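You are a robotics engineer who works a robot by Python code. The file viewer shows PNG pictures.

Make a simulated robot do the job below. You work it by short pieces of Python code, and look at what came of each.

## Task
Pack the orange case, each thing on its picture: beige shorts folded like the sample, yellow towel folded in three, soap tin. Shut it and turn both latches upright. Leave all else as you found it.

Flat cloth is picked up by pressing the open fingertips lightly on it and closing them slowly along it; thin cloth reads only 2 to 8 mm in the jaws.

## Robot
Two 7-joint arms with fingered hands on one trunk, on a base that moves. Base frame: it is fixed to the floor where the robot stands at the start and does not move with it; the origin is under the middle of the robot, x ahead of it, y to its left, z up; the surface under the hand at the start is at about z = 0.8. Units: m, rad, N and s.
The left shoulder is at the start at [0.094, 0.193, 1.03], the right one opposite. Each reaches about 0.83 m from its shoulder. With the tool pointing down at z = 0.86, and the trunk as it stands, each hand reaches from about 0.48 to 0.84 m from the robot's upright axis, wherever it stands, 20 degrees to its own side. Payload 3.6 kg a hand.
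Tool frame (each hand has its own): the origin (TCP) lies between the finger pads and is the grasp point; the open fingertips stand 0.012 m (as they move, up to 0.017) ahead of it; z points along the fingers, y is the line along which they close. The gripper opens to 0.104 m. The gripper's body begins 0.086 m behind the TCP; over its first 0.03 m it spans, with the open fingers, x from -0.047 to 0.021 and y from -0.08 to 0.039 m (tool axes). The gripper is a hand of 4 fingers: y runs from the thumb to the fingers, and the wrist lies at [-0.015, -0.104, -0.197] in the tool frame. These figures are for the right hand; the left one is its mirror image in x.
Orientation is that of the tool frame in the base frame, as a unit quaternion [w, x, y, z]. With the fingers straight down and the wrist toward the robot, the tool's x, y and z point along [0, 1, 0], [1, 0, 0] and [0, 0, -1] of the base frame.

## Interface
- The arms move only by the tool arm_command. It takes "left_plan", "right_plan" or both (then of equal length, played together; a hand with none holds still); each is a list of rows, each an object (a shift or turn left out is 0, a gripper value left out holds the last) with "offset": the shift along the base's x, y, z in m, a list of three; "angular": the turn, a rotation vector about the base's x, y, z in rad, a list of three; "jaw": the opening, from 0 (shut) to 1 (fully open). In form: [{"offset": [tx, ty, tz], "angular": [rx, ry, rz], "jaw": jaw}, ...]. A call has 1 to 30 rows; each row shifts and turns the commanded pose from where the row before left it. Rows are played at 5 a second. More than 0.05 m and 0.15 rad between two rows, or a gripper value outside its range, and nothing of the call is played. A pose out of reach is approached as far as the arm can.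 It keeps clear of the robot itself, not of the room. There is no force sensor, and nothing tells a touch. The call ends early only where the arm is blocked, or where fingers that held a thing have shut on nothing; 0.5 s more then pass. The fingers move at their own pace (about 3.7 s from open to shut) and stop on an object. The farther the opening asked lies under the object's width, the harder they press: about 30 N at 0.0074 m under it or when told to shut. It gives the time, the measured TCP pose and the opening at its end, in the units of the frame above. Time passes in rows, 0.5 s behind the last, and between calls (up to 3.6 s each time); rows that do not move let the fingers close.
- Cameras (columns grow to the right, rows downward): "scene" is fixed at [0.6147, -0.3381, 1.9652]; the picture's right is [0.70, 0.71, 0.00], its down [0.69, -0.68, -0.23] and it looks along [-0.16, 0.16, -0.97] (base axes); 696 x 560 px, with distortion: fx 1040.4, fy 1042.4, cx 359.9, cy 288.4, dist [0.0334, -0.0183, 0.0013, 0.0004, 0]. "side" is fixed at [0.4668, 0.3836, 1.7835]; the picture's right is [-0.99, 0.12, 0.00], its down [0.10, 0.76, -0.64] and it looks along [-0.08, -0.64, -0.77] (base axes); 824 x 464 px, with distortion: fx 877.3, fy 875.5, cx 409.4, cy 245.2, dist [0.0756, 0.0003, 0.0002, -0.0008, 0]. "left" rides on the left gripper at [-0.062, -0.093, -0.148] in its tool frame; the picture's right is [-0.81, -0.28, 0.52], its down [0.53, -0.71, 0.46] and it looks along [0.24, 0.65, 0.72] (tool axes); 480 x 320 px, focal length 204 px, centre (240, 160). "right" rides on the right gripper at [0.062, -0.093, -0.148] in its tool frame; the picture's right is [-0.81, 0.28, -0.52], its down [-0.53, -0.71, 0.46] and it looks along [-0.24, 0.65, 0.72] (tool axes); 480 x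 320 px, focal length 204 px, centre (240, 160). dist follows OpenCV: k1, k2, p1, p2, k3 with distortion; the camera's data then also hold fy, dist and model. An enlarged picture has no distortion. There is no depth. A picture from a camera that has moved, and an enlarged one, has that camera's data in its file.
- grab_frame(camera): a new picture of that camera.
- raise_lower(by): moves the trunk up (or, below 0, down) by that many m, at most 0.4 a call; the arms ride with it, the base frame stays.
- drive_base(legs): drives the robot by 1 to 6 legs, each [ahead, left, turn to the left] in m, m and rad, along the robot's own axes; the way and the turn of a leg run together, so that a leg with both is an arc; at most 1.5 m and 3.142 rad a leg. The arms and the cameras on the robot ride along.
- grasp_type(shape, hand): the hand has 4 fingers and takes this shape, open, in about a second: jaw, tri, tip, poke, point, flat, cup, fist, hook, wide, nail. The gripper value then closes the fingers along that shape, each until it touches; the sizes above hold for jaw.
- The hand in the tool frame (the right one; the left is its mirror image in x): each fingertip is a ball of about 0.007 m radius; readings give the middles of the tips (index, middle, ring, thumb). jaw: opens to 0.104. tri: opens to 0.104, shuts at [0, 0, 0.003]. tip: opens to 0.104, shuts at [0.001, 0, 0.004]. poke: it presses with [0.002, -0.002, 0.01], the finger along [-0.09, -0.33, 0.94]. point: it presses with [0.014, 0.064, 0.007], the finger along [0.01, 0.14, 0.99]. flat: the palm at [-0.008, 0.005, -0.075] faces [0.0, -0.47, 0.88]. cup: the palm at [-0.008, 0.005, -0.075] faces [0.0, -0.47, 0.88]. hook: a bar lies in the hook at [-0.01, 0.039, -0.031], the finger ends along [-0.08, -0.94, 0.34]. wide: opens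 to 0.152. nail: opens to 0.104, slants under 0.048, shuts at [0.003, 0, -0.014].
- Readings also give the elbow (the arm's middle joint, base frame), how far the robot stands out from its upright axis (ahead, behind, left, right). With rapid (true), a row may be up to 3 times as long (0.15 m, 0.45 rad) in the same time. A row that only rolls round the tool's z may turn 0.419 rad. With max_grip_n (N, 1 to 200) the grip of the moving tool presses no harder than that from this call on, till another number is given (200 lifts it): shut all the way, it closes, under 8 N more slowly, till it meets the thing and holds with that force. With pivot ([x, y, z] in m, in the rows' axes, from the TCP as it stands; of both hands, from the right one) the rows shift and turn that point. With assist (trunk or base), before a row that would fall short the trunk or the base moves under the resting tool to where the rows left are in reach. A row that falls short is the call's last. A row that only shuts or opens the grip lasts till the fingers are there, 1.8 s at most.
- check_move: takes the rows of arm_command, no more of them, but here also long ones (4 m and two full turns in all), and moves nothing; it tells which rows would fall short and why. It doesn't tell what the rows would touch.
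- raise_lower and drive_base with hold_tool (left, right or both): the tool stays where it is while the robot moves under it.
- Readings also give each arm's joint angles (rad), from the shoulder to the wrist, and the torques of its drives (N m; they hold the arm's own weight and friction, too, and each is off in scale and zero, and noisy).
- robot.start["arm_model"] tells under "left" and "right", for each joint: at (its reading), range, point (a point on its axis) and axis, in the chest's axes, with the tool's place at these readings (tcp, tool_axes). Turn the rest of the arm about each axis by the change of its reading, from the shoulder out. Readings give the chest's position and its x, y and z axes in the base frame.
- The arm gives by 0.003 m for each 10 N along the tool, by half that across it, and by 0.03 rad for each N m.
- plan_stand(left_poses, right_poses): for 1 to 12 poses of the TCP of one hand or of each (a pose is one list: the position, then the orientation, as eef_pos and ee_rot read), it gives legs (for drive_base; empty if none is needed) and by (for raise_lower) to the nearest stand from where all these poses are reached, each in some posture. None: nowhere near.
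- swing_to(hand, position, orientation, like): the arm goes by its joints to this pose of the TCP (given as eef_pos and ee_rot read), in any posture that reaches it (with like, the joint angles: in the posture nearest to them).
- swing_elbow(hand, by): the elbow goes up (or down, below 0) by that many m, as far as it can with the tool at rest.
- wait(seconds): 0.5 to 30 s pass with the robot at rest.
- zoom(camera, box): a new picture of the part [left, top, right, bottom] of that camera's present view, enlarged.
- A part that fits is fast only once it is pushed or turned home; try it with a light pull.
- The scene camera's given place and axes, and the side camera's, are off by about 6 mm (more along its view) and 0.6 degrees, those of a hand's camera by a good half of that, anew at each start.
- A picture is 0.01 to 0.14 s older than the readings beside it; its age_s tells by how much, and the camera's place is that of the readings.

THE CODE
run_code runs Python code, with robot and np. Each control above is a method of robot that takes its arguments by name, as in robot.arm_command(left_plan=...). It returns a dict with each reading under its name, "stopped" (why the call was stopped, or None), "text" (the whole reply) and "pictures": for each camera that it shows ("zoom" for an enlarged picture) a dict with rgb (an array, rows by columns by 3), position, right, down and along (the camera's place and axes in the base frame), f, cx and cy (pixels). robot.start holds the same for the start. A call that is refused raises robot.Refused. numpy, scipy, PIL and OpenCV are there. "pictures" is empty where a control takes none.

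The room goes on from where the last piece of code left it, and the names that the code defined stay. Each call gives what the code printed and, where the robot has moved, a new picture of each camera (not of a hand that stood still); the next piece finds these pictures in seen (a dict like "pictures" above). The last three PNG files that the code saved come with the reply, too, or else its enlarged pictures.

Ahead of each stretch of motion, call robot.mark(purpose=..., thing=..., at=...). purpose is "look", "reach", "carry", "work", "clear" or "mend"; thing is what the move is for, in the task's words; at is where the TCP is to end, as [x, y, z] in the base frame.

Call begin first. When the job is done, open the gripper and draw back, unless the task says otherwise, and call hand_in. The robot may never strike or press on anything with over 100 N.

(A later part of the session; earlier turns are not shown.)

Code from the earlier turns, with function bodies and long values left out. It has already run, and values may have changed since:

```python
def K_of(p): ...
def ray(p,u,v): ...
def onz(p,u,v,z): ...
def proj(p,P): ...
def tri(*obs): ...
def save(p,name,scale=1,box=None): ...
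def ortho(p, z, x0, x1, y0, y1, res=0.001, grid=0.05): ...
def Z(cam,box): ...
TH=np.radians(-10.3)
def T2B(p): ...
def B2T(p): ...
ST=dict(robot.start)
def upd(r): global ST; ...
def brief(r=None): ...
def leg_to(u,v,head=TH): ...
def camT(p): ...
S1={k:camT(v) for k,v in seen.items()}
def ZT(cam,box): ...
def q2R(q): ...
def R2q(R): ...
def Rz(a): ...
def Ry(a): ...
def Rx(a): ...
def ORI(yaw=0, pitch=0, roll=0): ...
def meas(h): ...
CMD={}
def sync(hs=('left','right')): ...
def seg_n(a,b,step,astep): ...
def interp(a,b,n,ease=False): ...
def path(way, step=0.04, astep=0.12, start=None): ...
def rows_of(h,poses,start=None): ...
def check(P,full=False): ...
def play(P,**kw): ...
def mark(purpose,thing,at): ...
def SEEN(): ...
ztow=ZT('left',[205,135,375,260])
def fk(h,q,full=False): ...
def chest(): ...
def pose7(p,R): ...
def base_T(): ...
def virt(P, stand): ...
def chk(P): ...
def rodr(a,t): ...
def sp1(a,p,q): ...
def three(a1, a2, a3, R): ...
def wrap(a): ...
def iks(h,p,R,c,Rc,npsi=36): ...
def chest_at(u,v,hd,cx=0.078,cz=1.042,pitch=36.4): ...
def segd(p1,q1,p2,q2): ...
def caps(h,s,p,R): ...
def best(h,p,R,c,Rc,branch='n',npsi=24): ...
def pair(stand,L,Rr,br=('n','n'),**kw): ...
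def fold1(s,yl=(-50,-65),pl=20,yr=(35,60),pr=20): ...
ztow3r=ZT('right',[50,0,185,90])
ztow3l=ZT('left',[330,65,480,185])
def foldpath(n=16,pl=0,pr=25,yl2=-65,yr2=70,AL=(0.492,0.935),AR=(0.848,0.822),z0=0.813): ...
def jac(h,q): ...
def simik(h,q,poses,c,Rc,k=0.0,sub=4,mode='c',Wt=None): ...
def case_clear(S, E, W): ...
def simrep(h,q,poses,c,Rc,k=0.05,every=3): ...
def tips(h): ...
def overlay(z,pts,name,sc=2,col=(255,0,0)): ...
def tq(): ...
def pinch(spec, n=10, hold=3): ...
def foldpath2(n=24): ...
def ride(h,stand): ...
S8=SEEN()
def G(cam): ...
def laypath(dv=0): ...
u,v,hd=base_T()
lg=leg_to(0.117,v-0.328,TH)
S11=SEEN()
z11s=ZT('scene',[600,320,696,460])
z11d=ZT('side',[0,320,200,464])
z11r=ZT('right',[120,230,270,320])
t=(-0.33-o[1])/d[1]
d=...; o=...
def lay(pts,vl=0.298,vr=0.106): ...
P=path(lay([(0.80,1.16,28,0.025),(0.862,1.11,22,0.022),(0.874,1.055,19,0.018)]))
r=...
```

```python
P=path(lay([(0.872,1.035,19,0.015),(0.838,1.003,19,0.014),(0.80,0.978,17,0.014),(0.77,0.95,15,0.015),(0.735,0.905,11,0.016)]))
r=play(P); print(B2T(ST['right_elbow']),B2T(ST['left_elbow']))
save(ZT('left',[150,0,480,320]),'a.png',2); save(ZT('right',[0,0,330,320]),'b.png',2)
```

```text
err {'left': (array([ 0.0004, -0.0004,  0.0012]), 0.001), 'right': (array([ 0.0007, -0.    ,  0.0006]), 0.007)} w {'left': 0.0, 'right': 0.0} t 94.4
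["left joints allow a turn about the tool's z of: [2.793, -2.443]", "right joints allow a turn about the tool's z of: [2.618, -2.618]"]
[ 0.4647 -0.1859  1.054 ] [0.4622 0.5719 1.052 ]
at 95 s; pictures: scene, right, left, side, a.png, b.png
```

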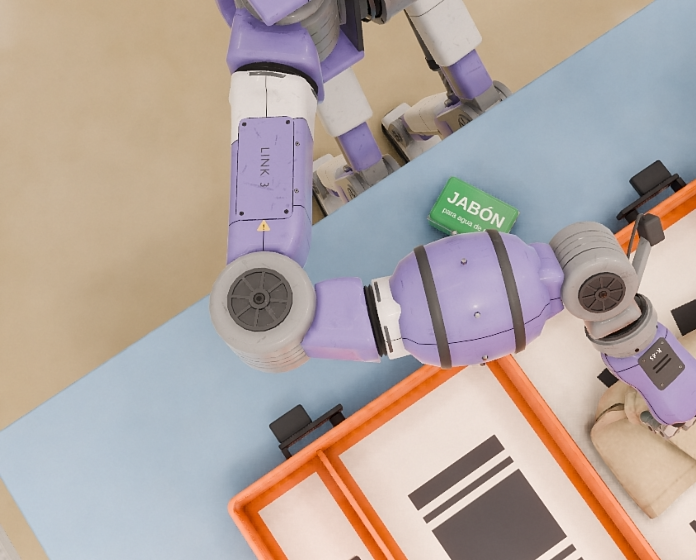

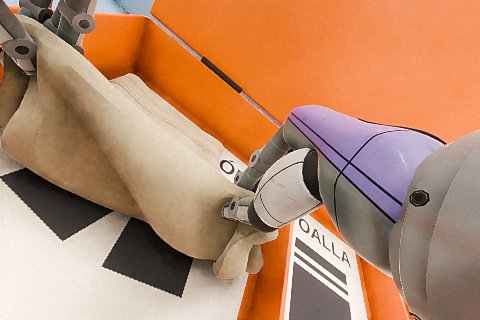

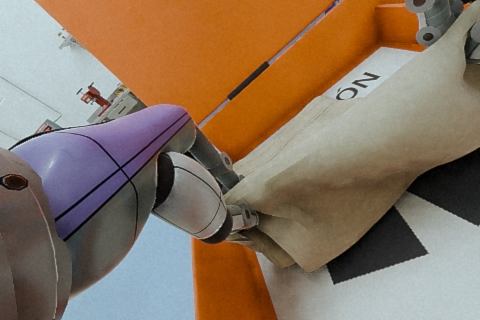

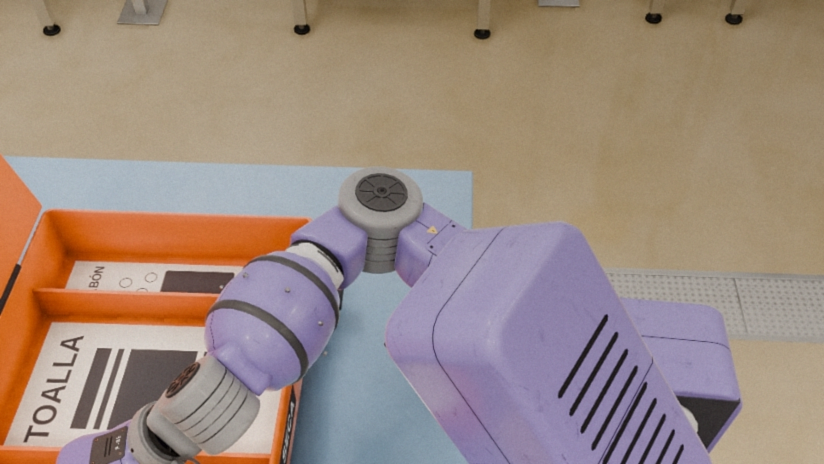

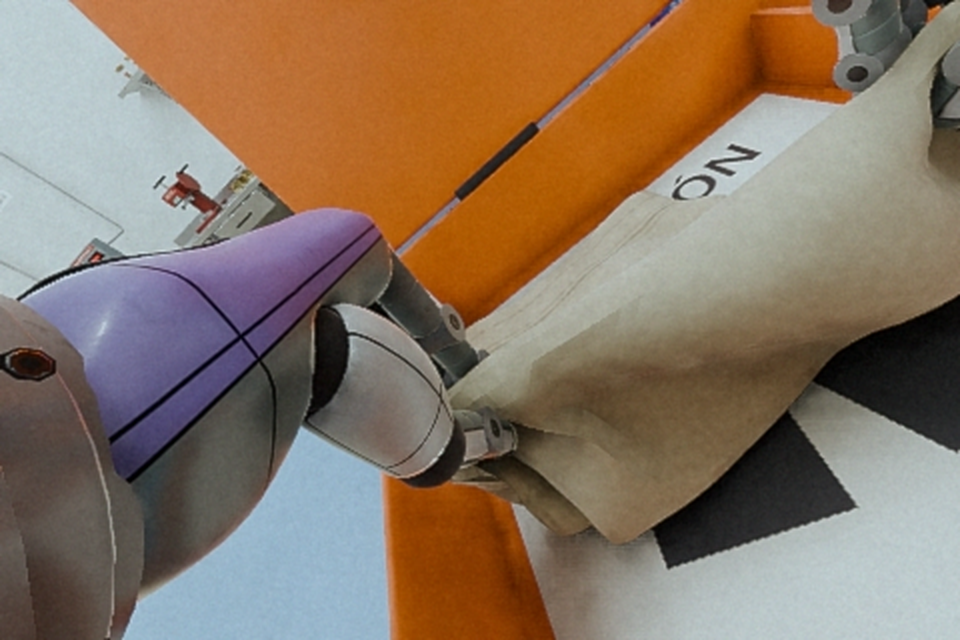

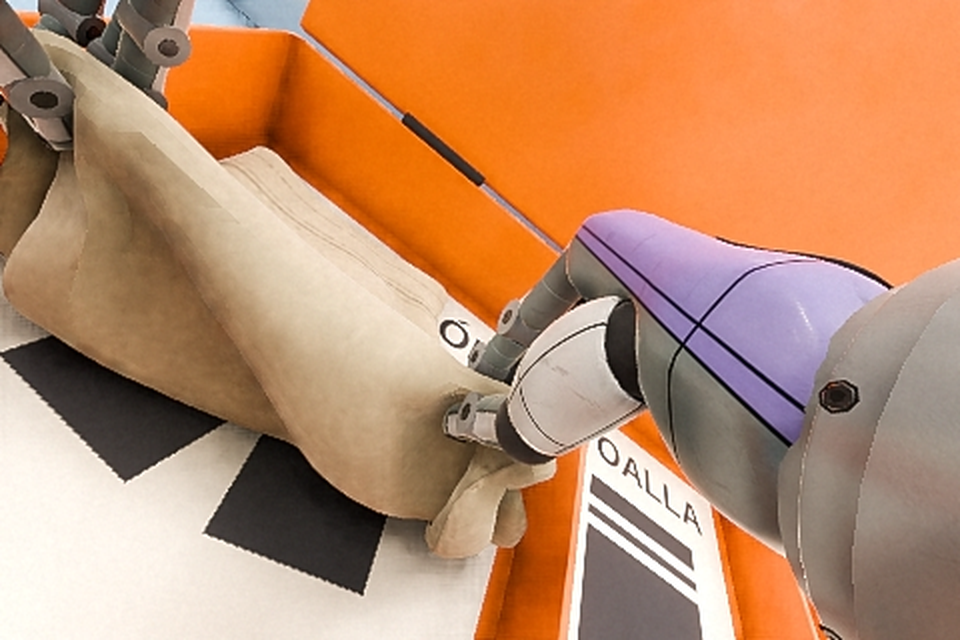

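```python
P=path(lay([(0.695,0.872,7,0.014),(0.670,0.848,3,0.012),(0.668,0.838,2,0.006)]))
r=play(P); tq(); print(B2T(ST['right_elbow']),B2T(ST['left_elbow']))
save(ZT('left',[150,0,480,320]),'a.png',2); save(ZT('right',[0,0,330,320]),'b.png',2); save(ZT('scene',[520,290,696,560]),'c.png',1.3)
```

```text
err {'left': (array([ 0.0006, -0.0005,  0.0022]), 0.004), 'right': (array([0.0005, 0.0006, 0.0015]), 0.004)} w {'left': 0.0, 'right': 0.0} t 99.4
["left joints allow a turn about the tool's z of: [3.665, -2.094]", "right joints allow a turn about the tool's z of: [2.094, -3.665]"]
tqL [12.22, 0.7, 4.89, -0.07, -0.02, -0.52, -0.16] tqR [13.87, 0.44, 7.02, -0.73, -0.65, -0.28, 0.02]
tipsL [[-0.0069, 0.0024, 0.0034], [0.0108, 0.0009, 0.0049], [0.0285, 0.0001, 0.0015], [-0.0025, -0.0157, 0.0027]]
tipsR [[0.0071, 0.0053, 0.0052], [-0.0092, 0.0013, 0.0049], [-0.0264, -0.0008, 0.0003], [0.0076, -0.0122, 0.0035]]
[ 0.4575 -0.1964  1.034 ] [0.4538 0.5846 1.03  ]
at 101 s; pictures: scene, right, left, side, a.png, b.png, c.png
```

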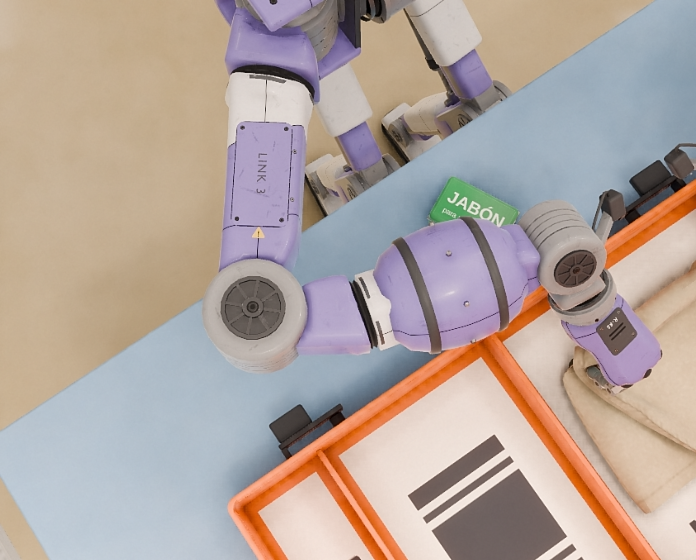

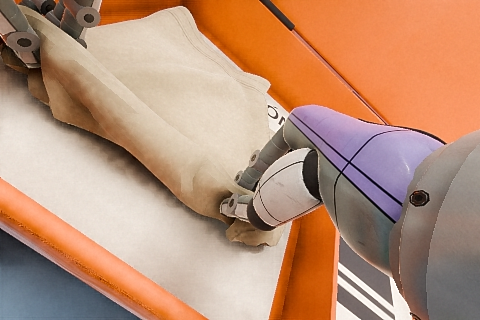

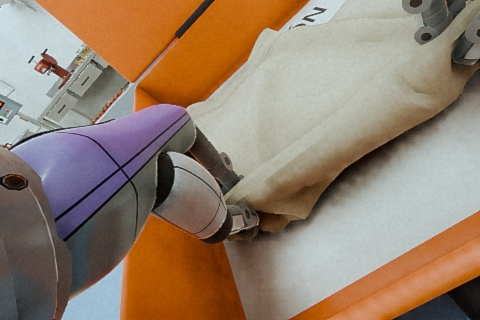

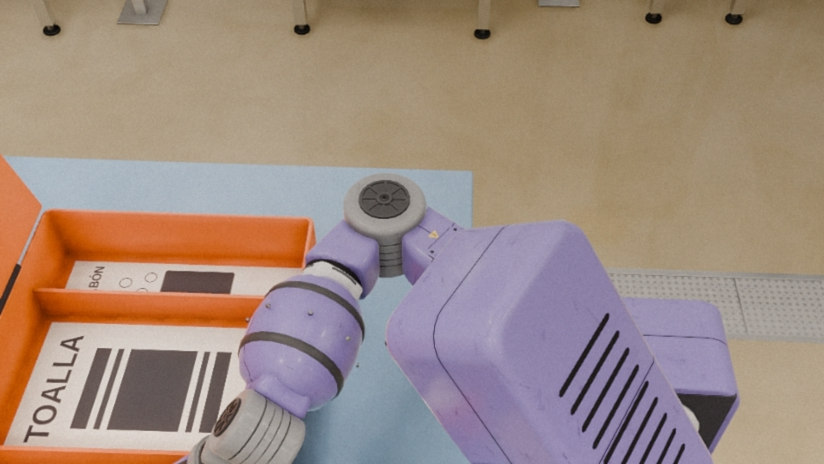

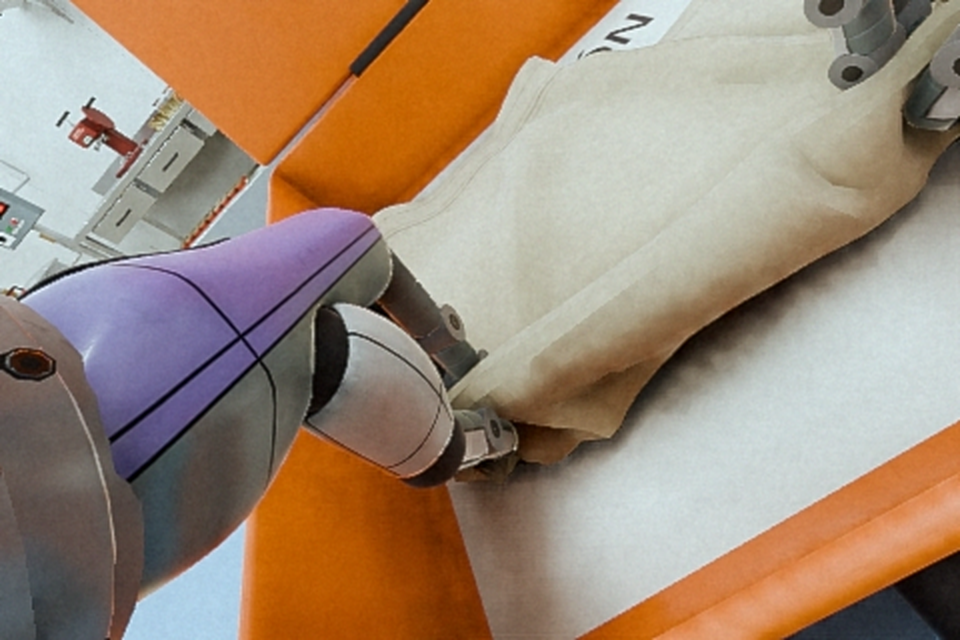

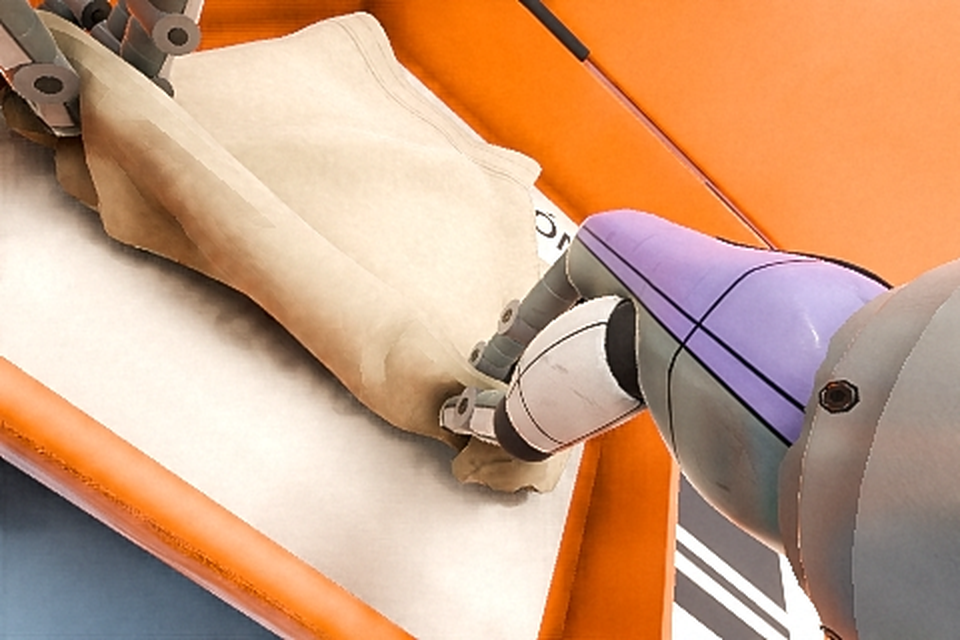

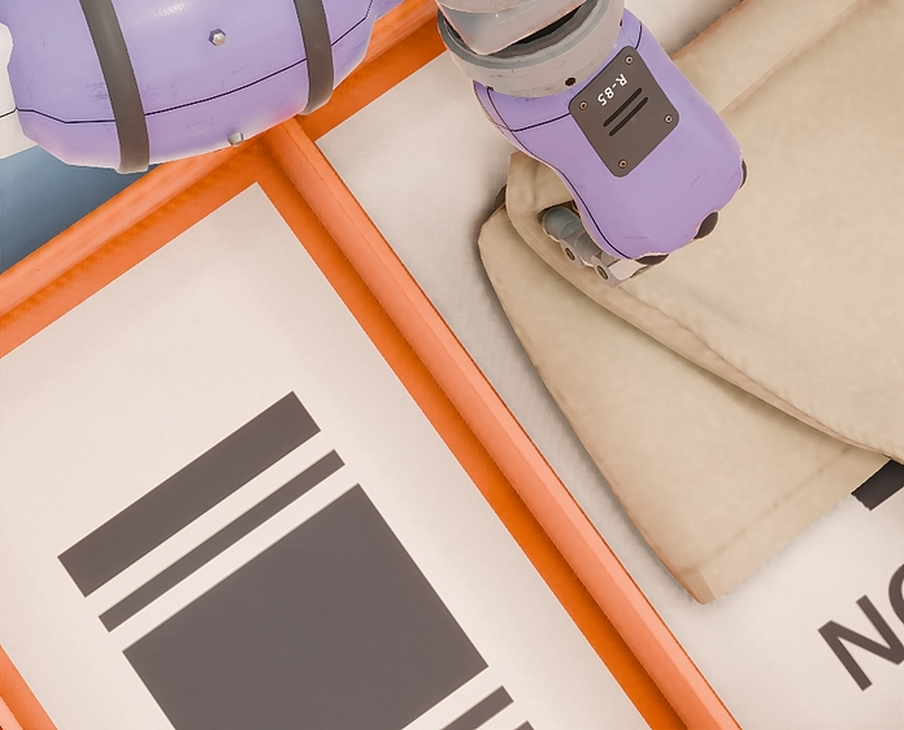

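```python
pl,Rl=CMD['left']; pr,Rr=CMD['right']
P=path([{'left':(pl+[-0.002,0,0.006],None,0.4),'right':(pr+[-0.002,0,0.006],None,0.4),'n':7},
        {'left':(pl+[-0.004,0,0.08],None,0.4),'right':(pr+[-0.004,0,0.08],None,0.4),'step':0.02},
        {'left':([0.65,0.37,1.01],ORI(-5,5),0.55),'right':([0.65,0.03,1.01],ORI(8,5),0.55)}])
r=check(P)
if 'every row is in reach' in r['text']:
    mark('clear','beige shorts',[0.65,0.37,1.01]); r=play(P)
    gl=G('left'); gr=G('right')
    a=ortho(gl,0.818,0.52,1.0,-0.05,0.42,0.0008); b=ortho(gr,0.818,0.52,1.0,-0.05,0.42,0.0008)
    save(np.hstack([a,b]),'a.png'); save(ZT('right',[0,40,250,280]),'b.png',2.5); save(ZT('left',[230,40,480,280]),'c.png',2.5)
```

```text
every row is in reach
left fingertips at the last pose, as now bent (base frame): [[0.708, 0.24, 1.007], [0.71, 0.258, 1.006], [0.714, 0.275, 1.01], [0.691, 0.25, 1.007]]
right fingertips at the last pose, as now bent (base frame): [[0.652, -0.08, 1.006], [0.647, -0.096, 1.006], [0.644, -0.113, 1.011], [0.634, -0.079, 1.007]]
err {'left': (array([0.0009, 0.0006, 0.0012]), 0.002), 'right': (array([ 0.0007, -0.0002,  0.001 ]), 0.001)} w {'left': 0.0574, 'right': 0.0551} t 107.5
["left joints allow a turn about the tool's z of: [3.316, -2.443]", "right joints allow a turn about the tool's z of: [2.443, -3.316]"]
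at 107 s; pictures: scene, right, left, side, a.png, b.png, c.png
```

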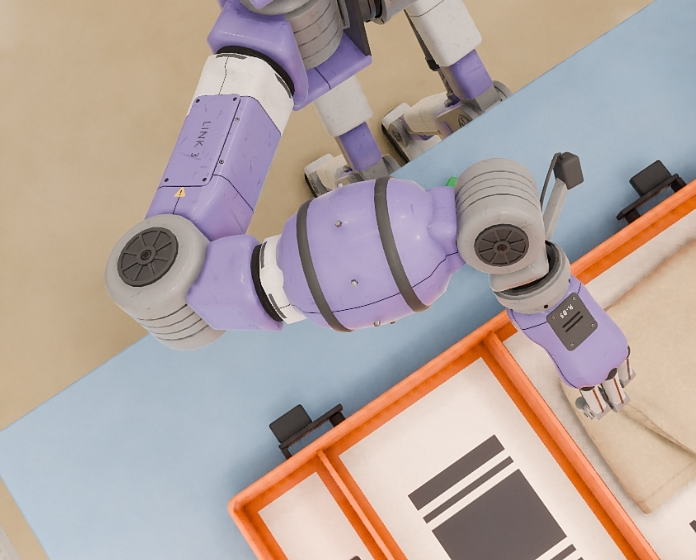

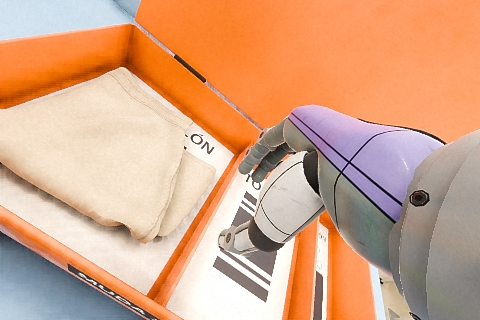

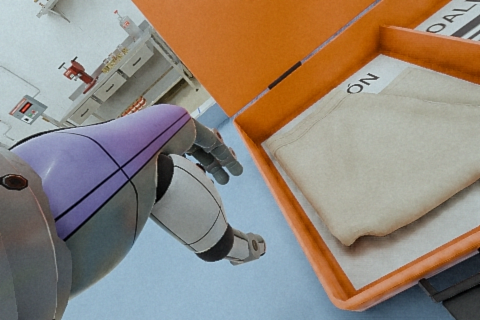

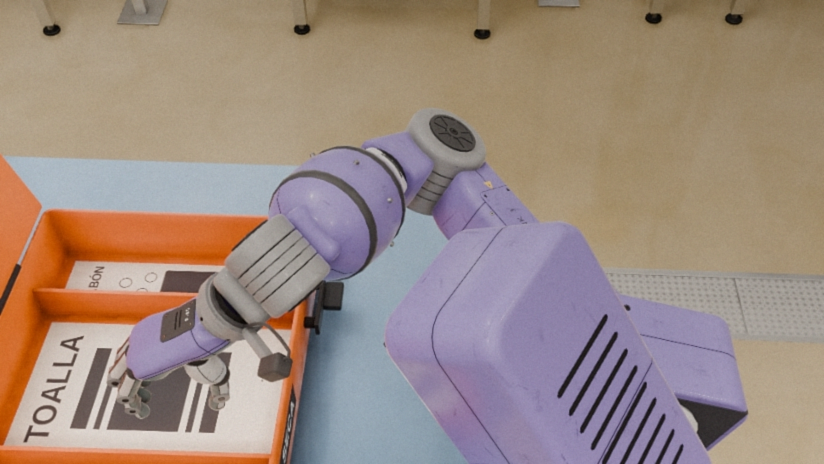

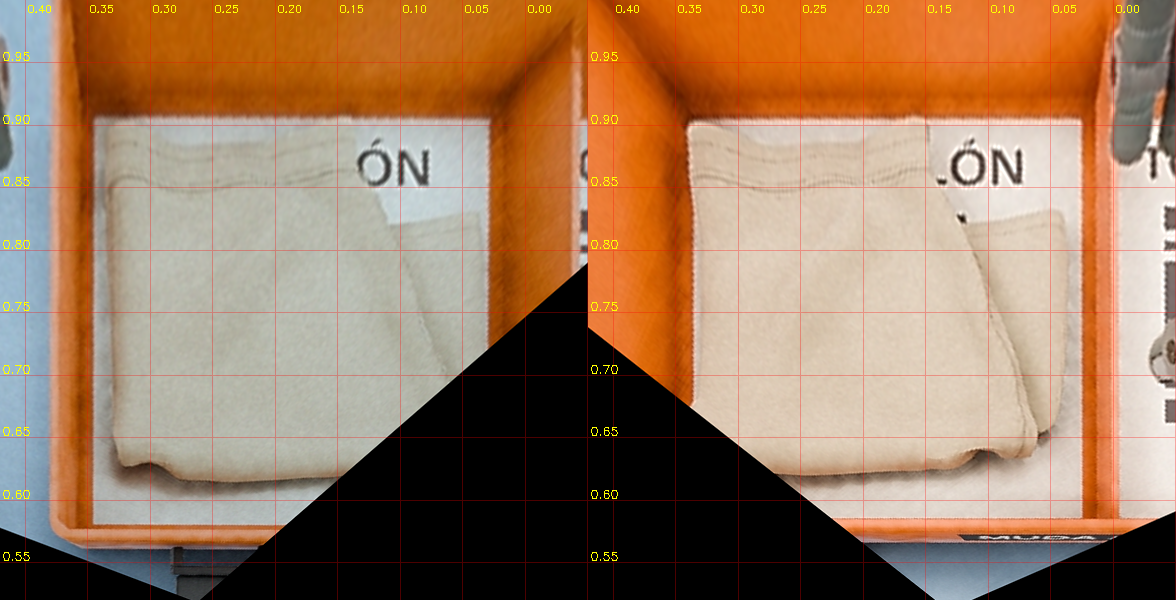

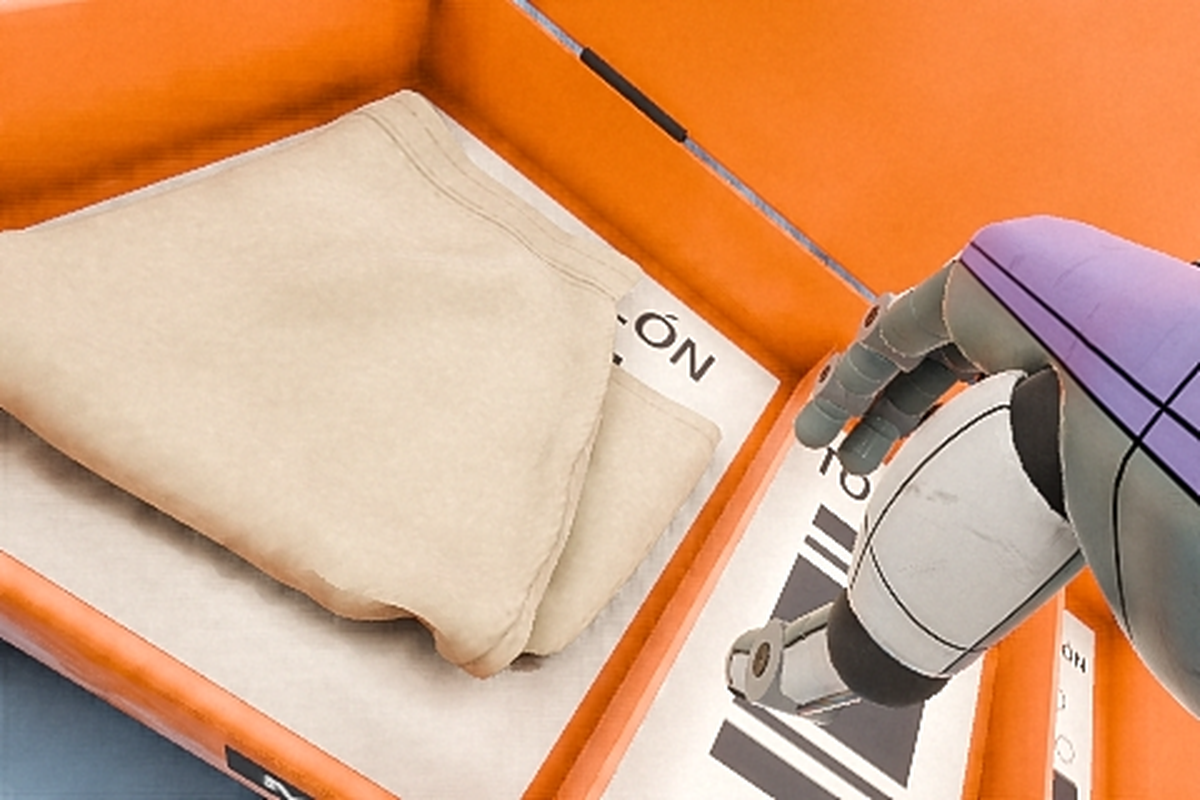

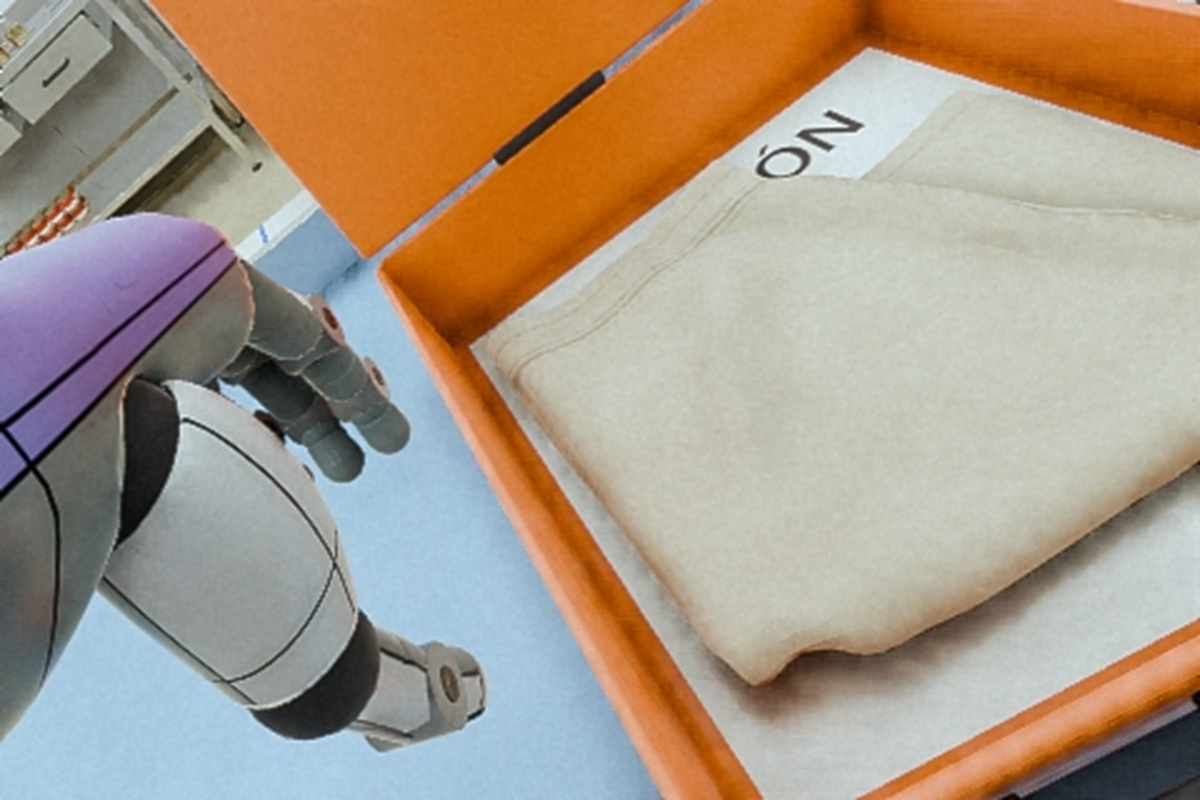

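```python
k=2.5
# the free edge as seen in three views
eR=np.array([(132,441),(135,340),(150,285),(200,245),(250,280),(290,370),(360,445),(430,478),(475,465),(445,405),(432,343),(480,375),(520,450),(600,482),(690,420),(790,350),(850,372),(880,430),(840,492),(745,520),(730,565),(830,635),(920,660),(1020,665),(1100,635),(1170,583)])/k
eL=np.array([(715,762),(660,735),(600,700),(580,660),(600,628),(680,612),(740,590),(770,545),(740,513),(672,512),(700,482),(770,472),(800,420),(770,355),(720,280),(703,225),(722,205),(752,250),(762,330),(795,368),(850,325),(874,220),(850,135),(759,58)])/k
def dens(P,n):
    d=np.r_[0,np.cumsum(np.linalg.norm(np.diff(P,axis=0),axis=1))]; s=np.linspace(0,d[-1],n); return np.c_[np.interp(s,d,P[:,0]),np.interp(s,d,P[:,1])]
A=dens(eR,90);B=dens(eL,90)
rA=[ray(ztow3r,*a) for a in A]; rB=[ray(ztow,*b) for b in B]
C=np.zeros((90,90))
for i,(o1,d1) in enumerate(rA):
    for j,(o2,d2) in enumerate(rB):
        n=np.cross(d1,d2); C[i,j]=abs((o2-o1)@n/np.linalg.norm(n))
D=np.full((91,91),1e9);D[0,0]=0
for i in range(90):
    for j in range(90): D[i+1,j+1]=C[i,j]+min(D[i,j],D[i,j+1]+0.002,D[i+1,j]+0.002)
i=j=90;pth=[]
while i>0 and j>0:
    pth.append((i-1,j-1)); m=np.argmin([D[i-1,j-1],D[i-1,j]+0.002,D[i,j-1]+0.002]); i,j=((i-1,j-1),(i-1,j),(i,j-1))[m]
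X=np.array([tri((ztow3r,*A[i]),(ztow,*B[j]))[0] for i,j in pth[::-1]])
from scipy.ndimage import gaussian_filter1d
Xs=gaussian_filter1d(X,1.0,axis=0,mode='nearest'); print('edge length',np.linalg.norm(np.diff(Xs,axis=0),axis=1).sum())
print(Xs[::4])
print('pleat corner',tri((ztow,745/k,617/k),(ztow3r,360/k,497/k),(ztow3l,783/k,665/k)))
print('2nd pleat',tri((ztow,588/k,757/k),(ztow3r,80/k,325/k),(ztow3l,505/k,716/k)))
print('3rd pleat',tri((ztow,500/k,737/k),(ztow3r,70/k,238/k),(ztow3l,408/k,670/k)))
print('short edge of far corner',tri((ztow,660/k,142/k),(ztow3r,985/k,445/k)))
for nm,p in(('div1',(S8['right'],234,114)),): pass
print('towel print',[B2T(x) for x in ([0.6428,-0.1625,0.81],[0.6213,-0.2774,0.81],[0.8159,-0.1961,0.81],[0.796,-0.3121,0.81])])
print('div2',B2T([0.8671,-0.3785,0.856]),'div1',B2T([0.9043,-0.156,0.863]),'rimNR',B2T([0.5031,-0.4151,0.9]))
```

```text
edge length 0.5933947463868904
[[0.4843 1.1459 0.807 ]
 [0.4879 1.1668 0.798 ]
 [0.4916 1.1786 0.8148]
 [0.5011 1.1693 0.8427]
 [0.51   1.149  0.8513]
 [0.5179 1.1331 0.8459]
 [0.5297 1.1305 0.8334]
 [0.5473 1.137  0.8239]
 [0.5511 1.1565 0.8246]
 [0.5478 1.1366 0.8565]
 [0.5564 1.1223 0.8532]
 [0.5725 1.1193 0.8464]
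 [0.5904 1.1272 0.8514]
 [0.6063 1.1378 0.8609]
 [0.6213 1.144  0.872 ]
 [0.6401 1.1482 0.8639]
 [0.6459 1.15   0.8406]
 [0.6315 1.146  0.8269]
 [0.6166 1.1409 0.812 ]
 [0.6175 1.1232 0.8167]
 [0.6384 1.1188 0.8086]
 [0.6634 1.1173 0.8064]
 [0.6927 1.1242 0.8044]
 [0.722  1.1407 0.8042]
 [0.7473 1.1637 0.8037]]
pleat corner (array([0.5277, 1.1398, 0.8069]), [0.003, 0.0033, 0.0022])
2nd pleat (array([0.4772, 1.1803, 0.8093]), [0.0032, 0.0028, 0.0017])
3rd pleat (array([0.4772, 1.212 , 0.8085]), [0.0031, 0.003, 0.0016])
short edge of far corner (array([0.6958, 1.1921, 0.8266]), [0.0016, 0.0016])
towel print [array([ 0.6615, -0.0449,  0.81  ]), array([ 0.6609, -0.1618,  0.81  ]), array([ 0.8378, -0.0471,  0.81  ]), array([ 0.839 , -0.1647,  0.81  ])]
div2 [ 0.9208 -0.2174  0.856 ] div1 [0.9176 0.0082 0.863 ] rimNR [ 0.5692 -0.3185  0.9   ]
at 107 s; pictures: none, as the robot has not moved
```

```python
res=[]
for hd in(-20,-30,-40):
  for u in(0.02,0.07,0.12):
    for v in(1.3,1.38,1.46,1.54):
      for yl in(-45,-20):
        b=pair((u,v,hd),([0.72,1.165,0.815],ORI(yl)),([0.505,1.155,0.83],ORI(-40)))
        res.append((b[0],hd,u,v,yl,[float(a) for a in b[1:4]]))
for x in sorted(res,key=lambda x:-x[0])[:14]: print(x)
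```

```text
(np.float64(0.28), -20, 0.02, 1.3, -45, [0.66, 0.46, 0.056])
(np.float64(0.28), -20, 0.02, 1.38, -45, [0.68, 0.33, 0.056])
(np.float64(0.28), -20, 0.07, 1.3, -45, [0.59, 0.4, 0.056])
(np.float64(0.28), -20, 0.07, 1.38, -45, [0.63, 0.29, 0.056])
(np.float64(0.28), -20, 0.07, 1.46, -45, [0.45, 0.31, 0.056])
(np.float64(0.28), -30, 0.02, 1.3, -45, [0.64, 0.34, 0.056])
(np.float64(0.28), -30, 0.02, 1.38, -45, [0.67, 0.3, 0.056])
(np.float64(0.28), -30, 0.02, 1.46, -45, [0.72, 0.37, 0.056])
(np.float64(0.28), -30, 0.07, 1.3, -45, [0.55, 0.35, 0.056])
(np.float64(0.28), -30, 0.07, 1.38, -45, [0.6, 0.31, 0.056])
(np.float64(0.28), -30, 0.07, 1.38, -20, [0.59, 0.46, 0.055])
(np.float64(0.28), -30, 0.07, 1.46, -45, [0.66, 0.33, 0.056])
(np.float64(0.28), -30, 0.07, 1.54, -45, [0.46, 0.4, 0.056])
(np.float64(0.28), -30, 0.12, 1.3, -45, [0.46, 0.28, 0.056])
at 107 s; pictures: none, as the robot has not moved
```

```python
STAND3=(0.06,1.42,-30)
lg=leg_to(STAND3[0],STAND3[1],TH+np.radians(STAND3[2])); print(lg)
mark('reach','yellow towel',[0.605,1.31,1.01])
r=upd(robot.drive_base(legs=[lg])); sync(); brief(); print(base_T())
```

```text
[-0.382844756782302, 1.1839408122696866, -0.5253676885537149]
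stopped None t 118.0 base [0.3098, 1.383, -0.703] trunk [-0.259, 0.277]
left T [0.6059 1.3001 1.0112] q [0.04, 0.926, 0.375, 0.017] w 0.0574 j [2.457, 0.981, -1.292, 2.058, 1.312, -1.532, 0.97]
right T [0.433  1.0076 1.0109] q [0.038, 0.878, 0.477, 0.021] w 0.0551 j [2.492, 0.963, -1.339, 2.056, 1.335, -1.491, 0.962]
(np.float64(0.05752412124589973), np.float64(1.4161059337051332), np.float64(-29.97893299769687))
at 118 s; pictures: scene, right, left, side
```

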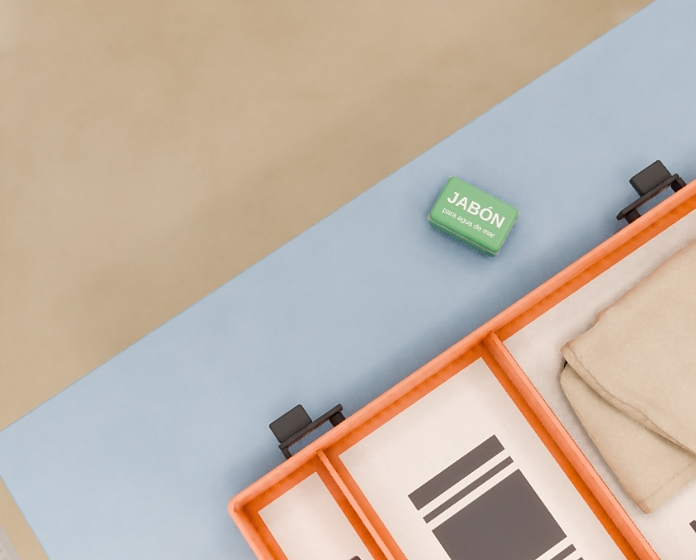

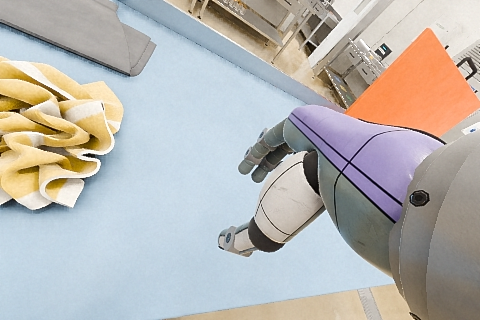

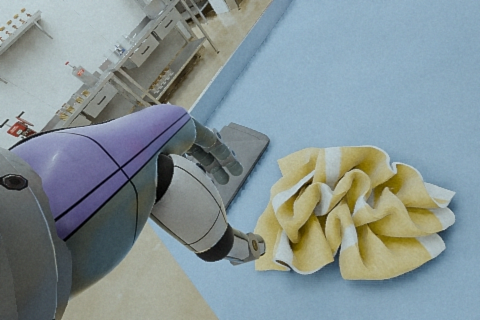

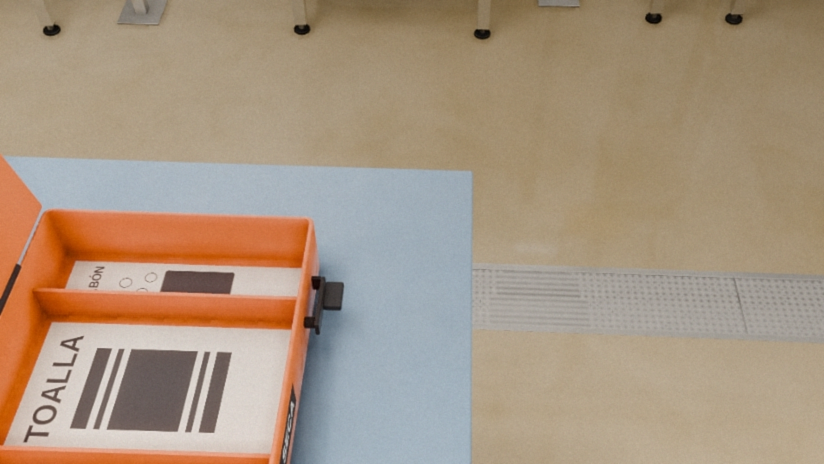

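```python
S12=SEEN()
t12r=ZT('right',[0,135,120,215]); save(t12r,'a.png',2.5)
t12l=ZT('left',[245,135,470,285]); save(t12l,'b.png',2.5)
t12r2=ZT('right',[20,70,140,150]); save(t12r2,'c.png',2.5)
print(S12['left']['position'],S12['right']['position'])
```

```text
[0.4838 1.3097 1.1503] [0.3595 1.1055 1.1501]
at 118 s; pictures: a.png, b.png, c.png
```

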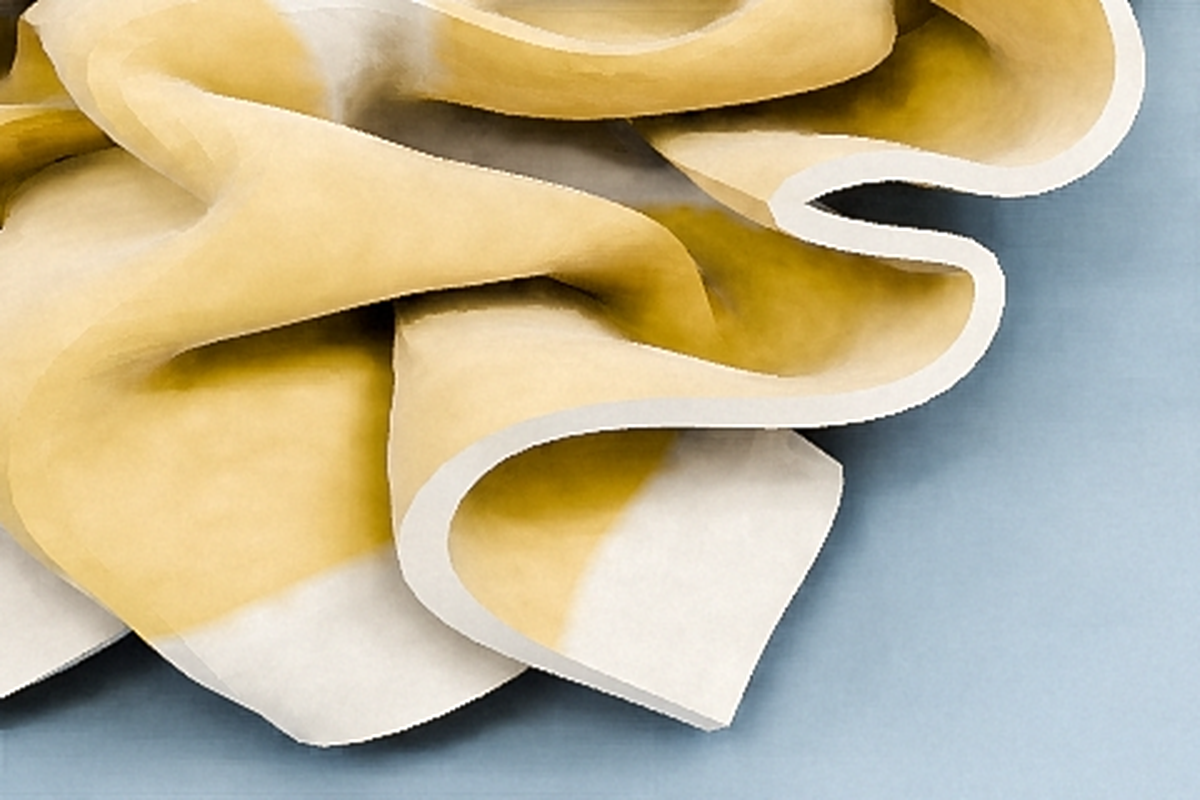

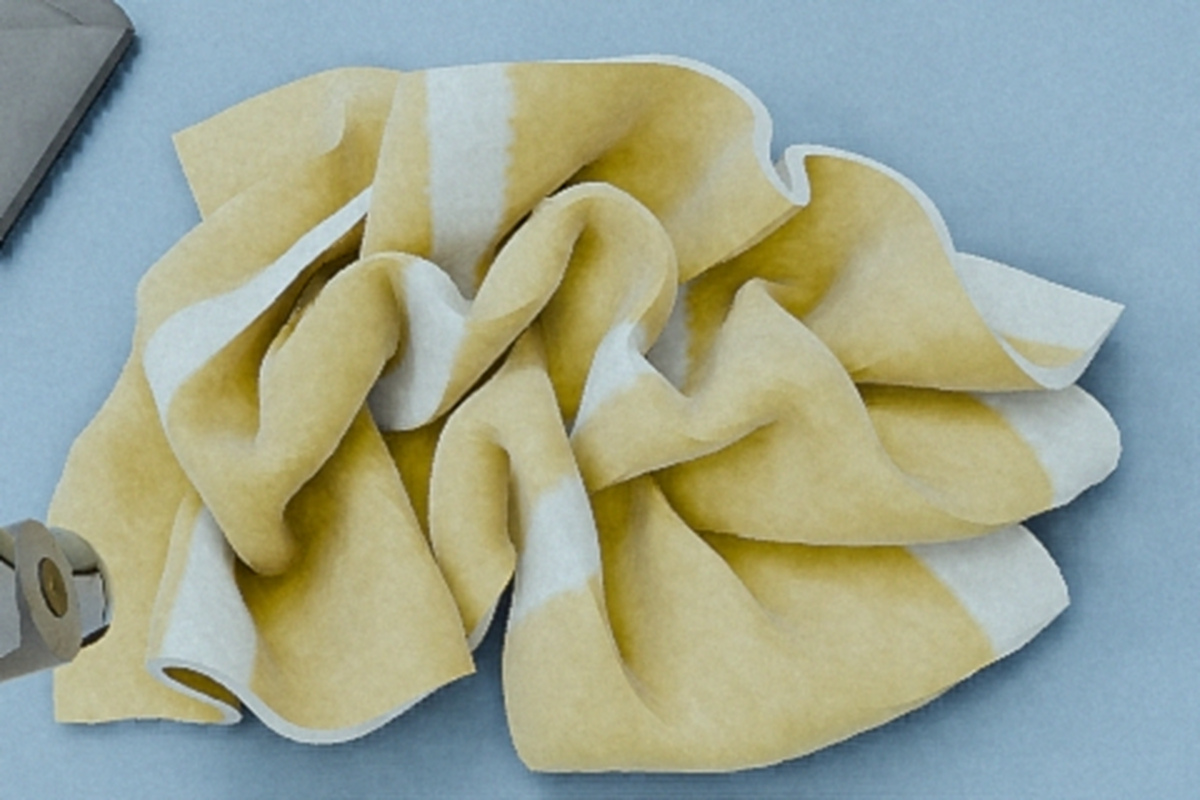

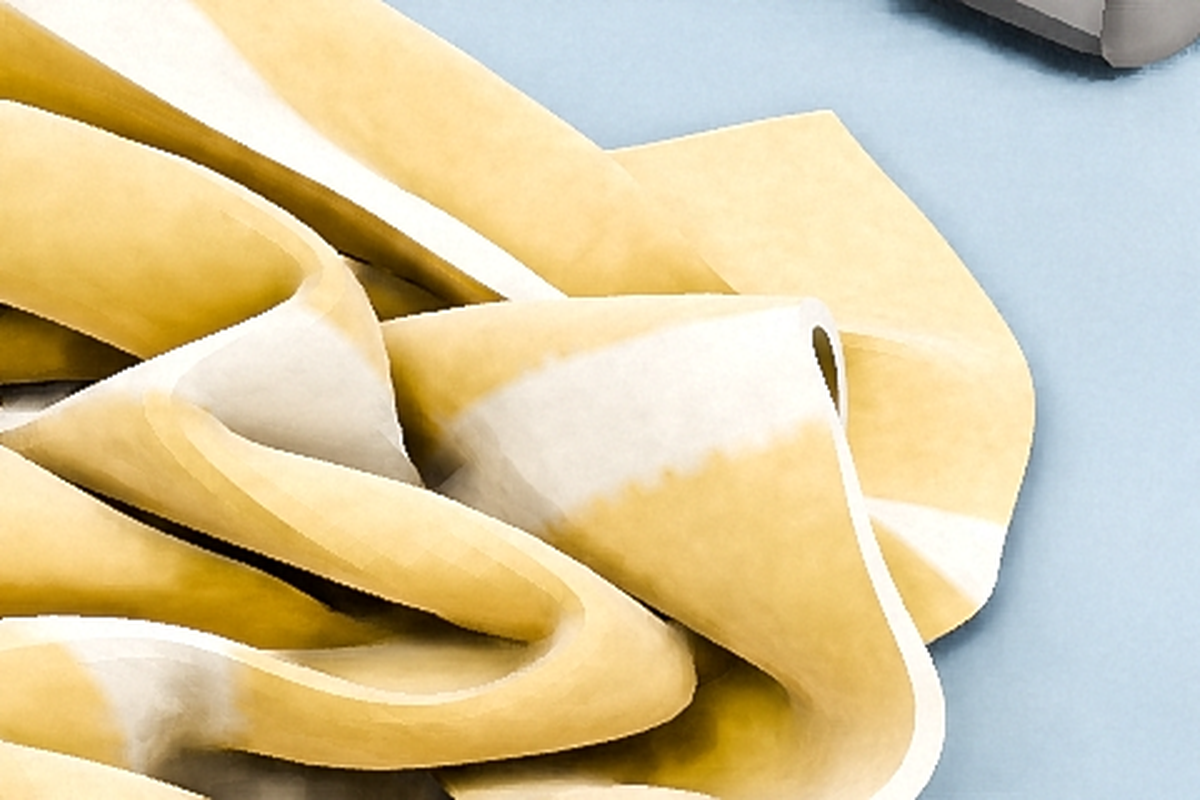

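```python
def curve3d(za,ea,zb,eb,n=70):
    A=dens(np.array(ea)/2.5,n);B=dens(np.array(eb)/2.5,n)
    rA=[ray(za,*a) for a in A]; rB=[ray(zb,*b) for b in B]; C=np.zeros((n,n))
    for i,(o1,d1) in enumerate(rA):
        for j,(o2,d2) in enumerate(rB):
            nn=np.cross(d1,d2); C[i,j]=(o2-o1)@nn/np.linalg.norm(nn)
    C=np.abs(C-(C[0,0]+C[-1,-1])/2)
    D=np.full((n+1,n+1),1e9);D[0,0]=0
    for i in range(n):
        for j in range(n): D[i+1,j+1]=C[i,j]+min(D[i,j],D[i,j+1]+0.001,D[i+1,j]+0.001)
    i=j=n;pth=[]
    while i>0 and j>0:
        pth.append((i-1,j-1)); m=np.argmin([D[i-1,j-1],D[i-1,j]+0.001,D[i,j-1]+0.001]); i,j=((i-1,j-1),(i-1,j),(i,j-1))[m]
    X=gaussian_filter1d(np.array([tri((za,*A[i]),(zb,*B[j]))[0] for i,j in pth[::-1]]),1.5,axis=0,mode='nearest')
    return X,np.r_[0,np.cumsum(np.linalg.norm(np.diff(X,axis=0),axis=1))]
e1=[(722,722),(620,690),(530,655),(450,605),(425,545),(445,480),(520,435),(640,413),(800,412),(900,395),(975,345),(988,285),(960,250),(850,235),(790,205)]
e2=[(1123,305),(1100,345),(1075,378),(1050,382),(1015,358),(985,320),(960,270),(935,215),(895,175),(840,155),(800,152),(795,175),(798,198)]
X,s=curve3d(t12r,e1,t12l,e2); print(np.c_[s,X][::4])
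e3=[(132,441),(135,340),(150,285),(200,245),(250,280),(290,370),(360,445),(430,478),(475,465),(445,405),(432,343)]
X2,s=curve3d(t12r,e1,ztow3r,e3); print(np.c_[s,X2][::4])
print('corner',tri((t12r,729/2.5,725/2.5),(t12l,1123/2.5,305/2.5)))
print('pleat2 tip',tri((t12r,318/2.5,745/2.5),(t12l,1120/2.5,455/2.5)))
print('ridge back',tri((t12r,396/2.5,303/2.5),(t12l,858/2.5,383/2.5)))
print('far corner',tri((t12r2,832/2.5,111/2.5),(t12l,173/2.5,135/2.5)))
a=ortho(t12l,0.83,0.44,0.8,1.08,1.3,0.0004,0.02); b=ortho(S12['right'],0.83,0.44,0.8,1.08,1.3,0.0004,0.02); save(np.hstack([a,b]),'a.png')
```

```text
[[0.     0.4818 1.146  0.8104]
 [0.0074 0.4823 1.1525 0.8139]
 [0.0158 0.4832 1.1598 0.8178]
 [0.0239 0.485  1.1673 0.8203]
 [0.0322 0.488  1.1736 0.8247]
 [0.0422 0.4923 1.1765 0.8331]
 [0.0496 0.4965 1.176  0.8392]
 [0.0557 0.5005 1.173  0.8423]
 [0.0623 0.5045 1.1679 0.8431]
 [0.0695 0.5083 1.1618 0.8422]
 [0.0775 0.5118 1.1551 0.8396]
 [0.0862 0.5154 1.1481 0.8361]
 [0.0957 0.5205 1.141  0.8324]
 [0.1048 0.5266 1.1349 0.8295]
 [0.1126 0.5331 1.1313 0.8274]
 [0.1193 0.5395 1.1302 0.8274]
 [0.1267 0.5452 1.1328 0.8309]
 [0.1355 0.5463 1.1404 0.8344]
 [0.1451 0.544  1.1486 0.8384]]
[[0.     0.4857 1.1453 0.8096]
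 [0.0072 0.4866 1.152  0.8121]
 [0.0156 0.4876 1.1594 0.8158]
 [0.0242 0.489  1.1664 0.8206]
 [0.0325 0.4916 1.1725 0.8254]
 [0.0422 0.4966 1.1759 0.833 ]
 [0.0517 0.502  1.1745 0.8405]
 [0.0588 0.507  1.1702 0.8425]
 [0.066  0.5112 1.1645 0.8418]
 [0.0741 0.5147 1.1581 0.8382]
 [0.0826 0.5178 1.1512 0.8344]
 [0.0905 0.5219 1.1462 0.8302]
 [0.0985 0.5267 1.1411 0.8267]
 [0.1074 0.5324 1.1343 0.8265]
 [0.1162 0.5398 1.1299 0.8272]
 [0.1248 0.5481 1.1308 0.8289]
 [0.1323 0.5502 1.1346 0.8338]
 [0.1412 0.5475 1.1417 0.8383]
 [0.1505 0.5461 1.1496 0.8429]]
corner (array([0.4817, 1.1442, 0.8088]), [0.0025, 0.0025])
pleat2 tip (array([0.474 , 1.1823, 0.8118]), [0.0019, 0.0019])
ridge back (array([0.5208, 1.1911, 0.8341]), [0.005, 0.005])
far corner (array([0.7554, 1.17  , 0.8015]), [0.0009, 0.0009])
at 118 s; pictures: a.png
```

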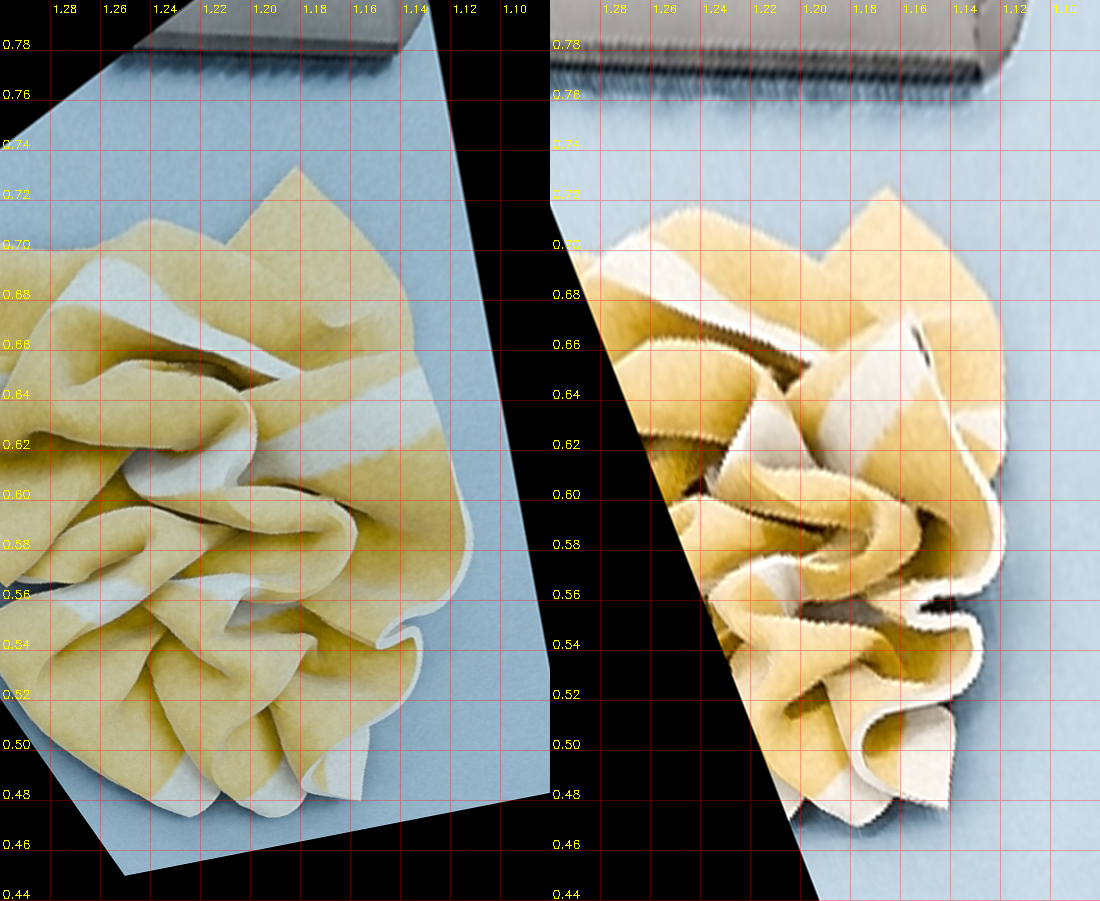

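```python
c,Rc=chest(); st=base_T()
for yl in(0,-15):
  for yr,ro in((-85,20),(-75,20),(-75,10),(-65,15)):
    L=([0.710,1.166,0.812],ORI(yl)); Rr=([0.499,1.176,0.828],ORI(yr,0,ro))
    b=pair(st,L,Rr); print(yl,yr,ro,[float(x) for x in b[:4]],end=' ')
    P={'left':[(np.array(L[0])+[0,0,0.06],L[1],None),(np.array(L[0]),L[1],None)],'right':[(np.array(Rr[0])+[-0.03,0,0.05],Rr[1],None),(np.array(Rr[0]),Rr[1],None)]}
    chk(P)
```

```text
0 -85 20 [0.03, 0.45, 0.12, 0.005] every row is in reach
0 -75 20 [0.1, 0.45, 0.26, 0.019] every row is in reach
0 -75 10 [-0.01, 0.45, 0.11, -0.001] every row is in reach
0 -65 15 [0.11, 0.45, 0.12, 0.022] every row is in reach
-15 -85 20 [0.06, 0.62, 0.07, 0.012] every row is in reach
-15 -75 20 [0.14, 0.62, 0.26, 0.028] every row is in reach
-15 -75 10 [0.02, 0.62, 0.33, 0.003] every row is in reach
-15 -65 15 [0.15, 0.62, 0.21, 0.031] every row is in reach
at 118 s; pictures: scene, side
```

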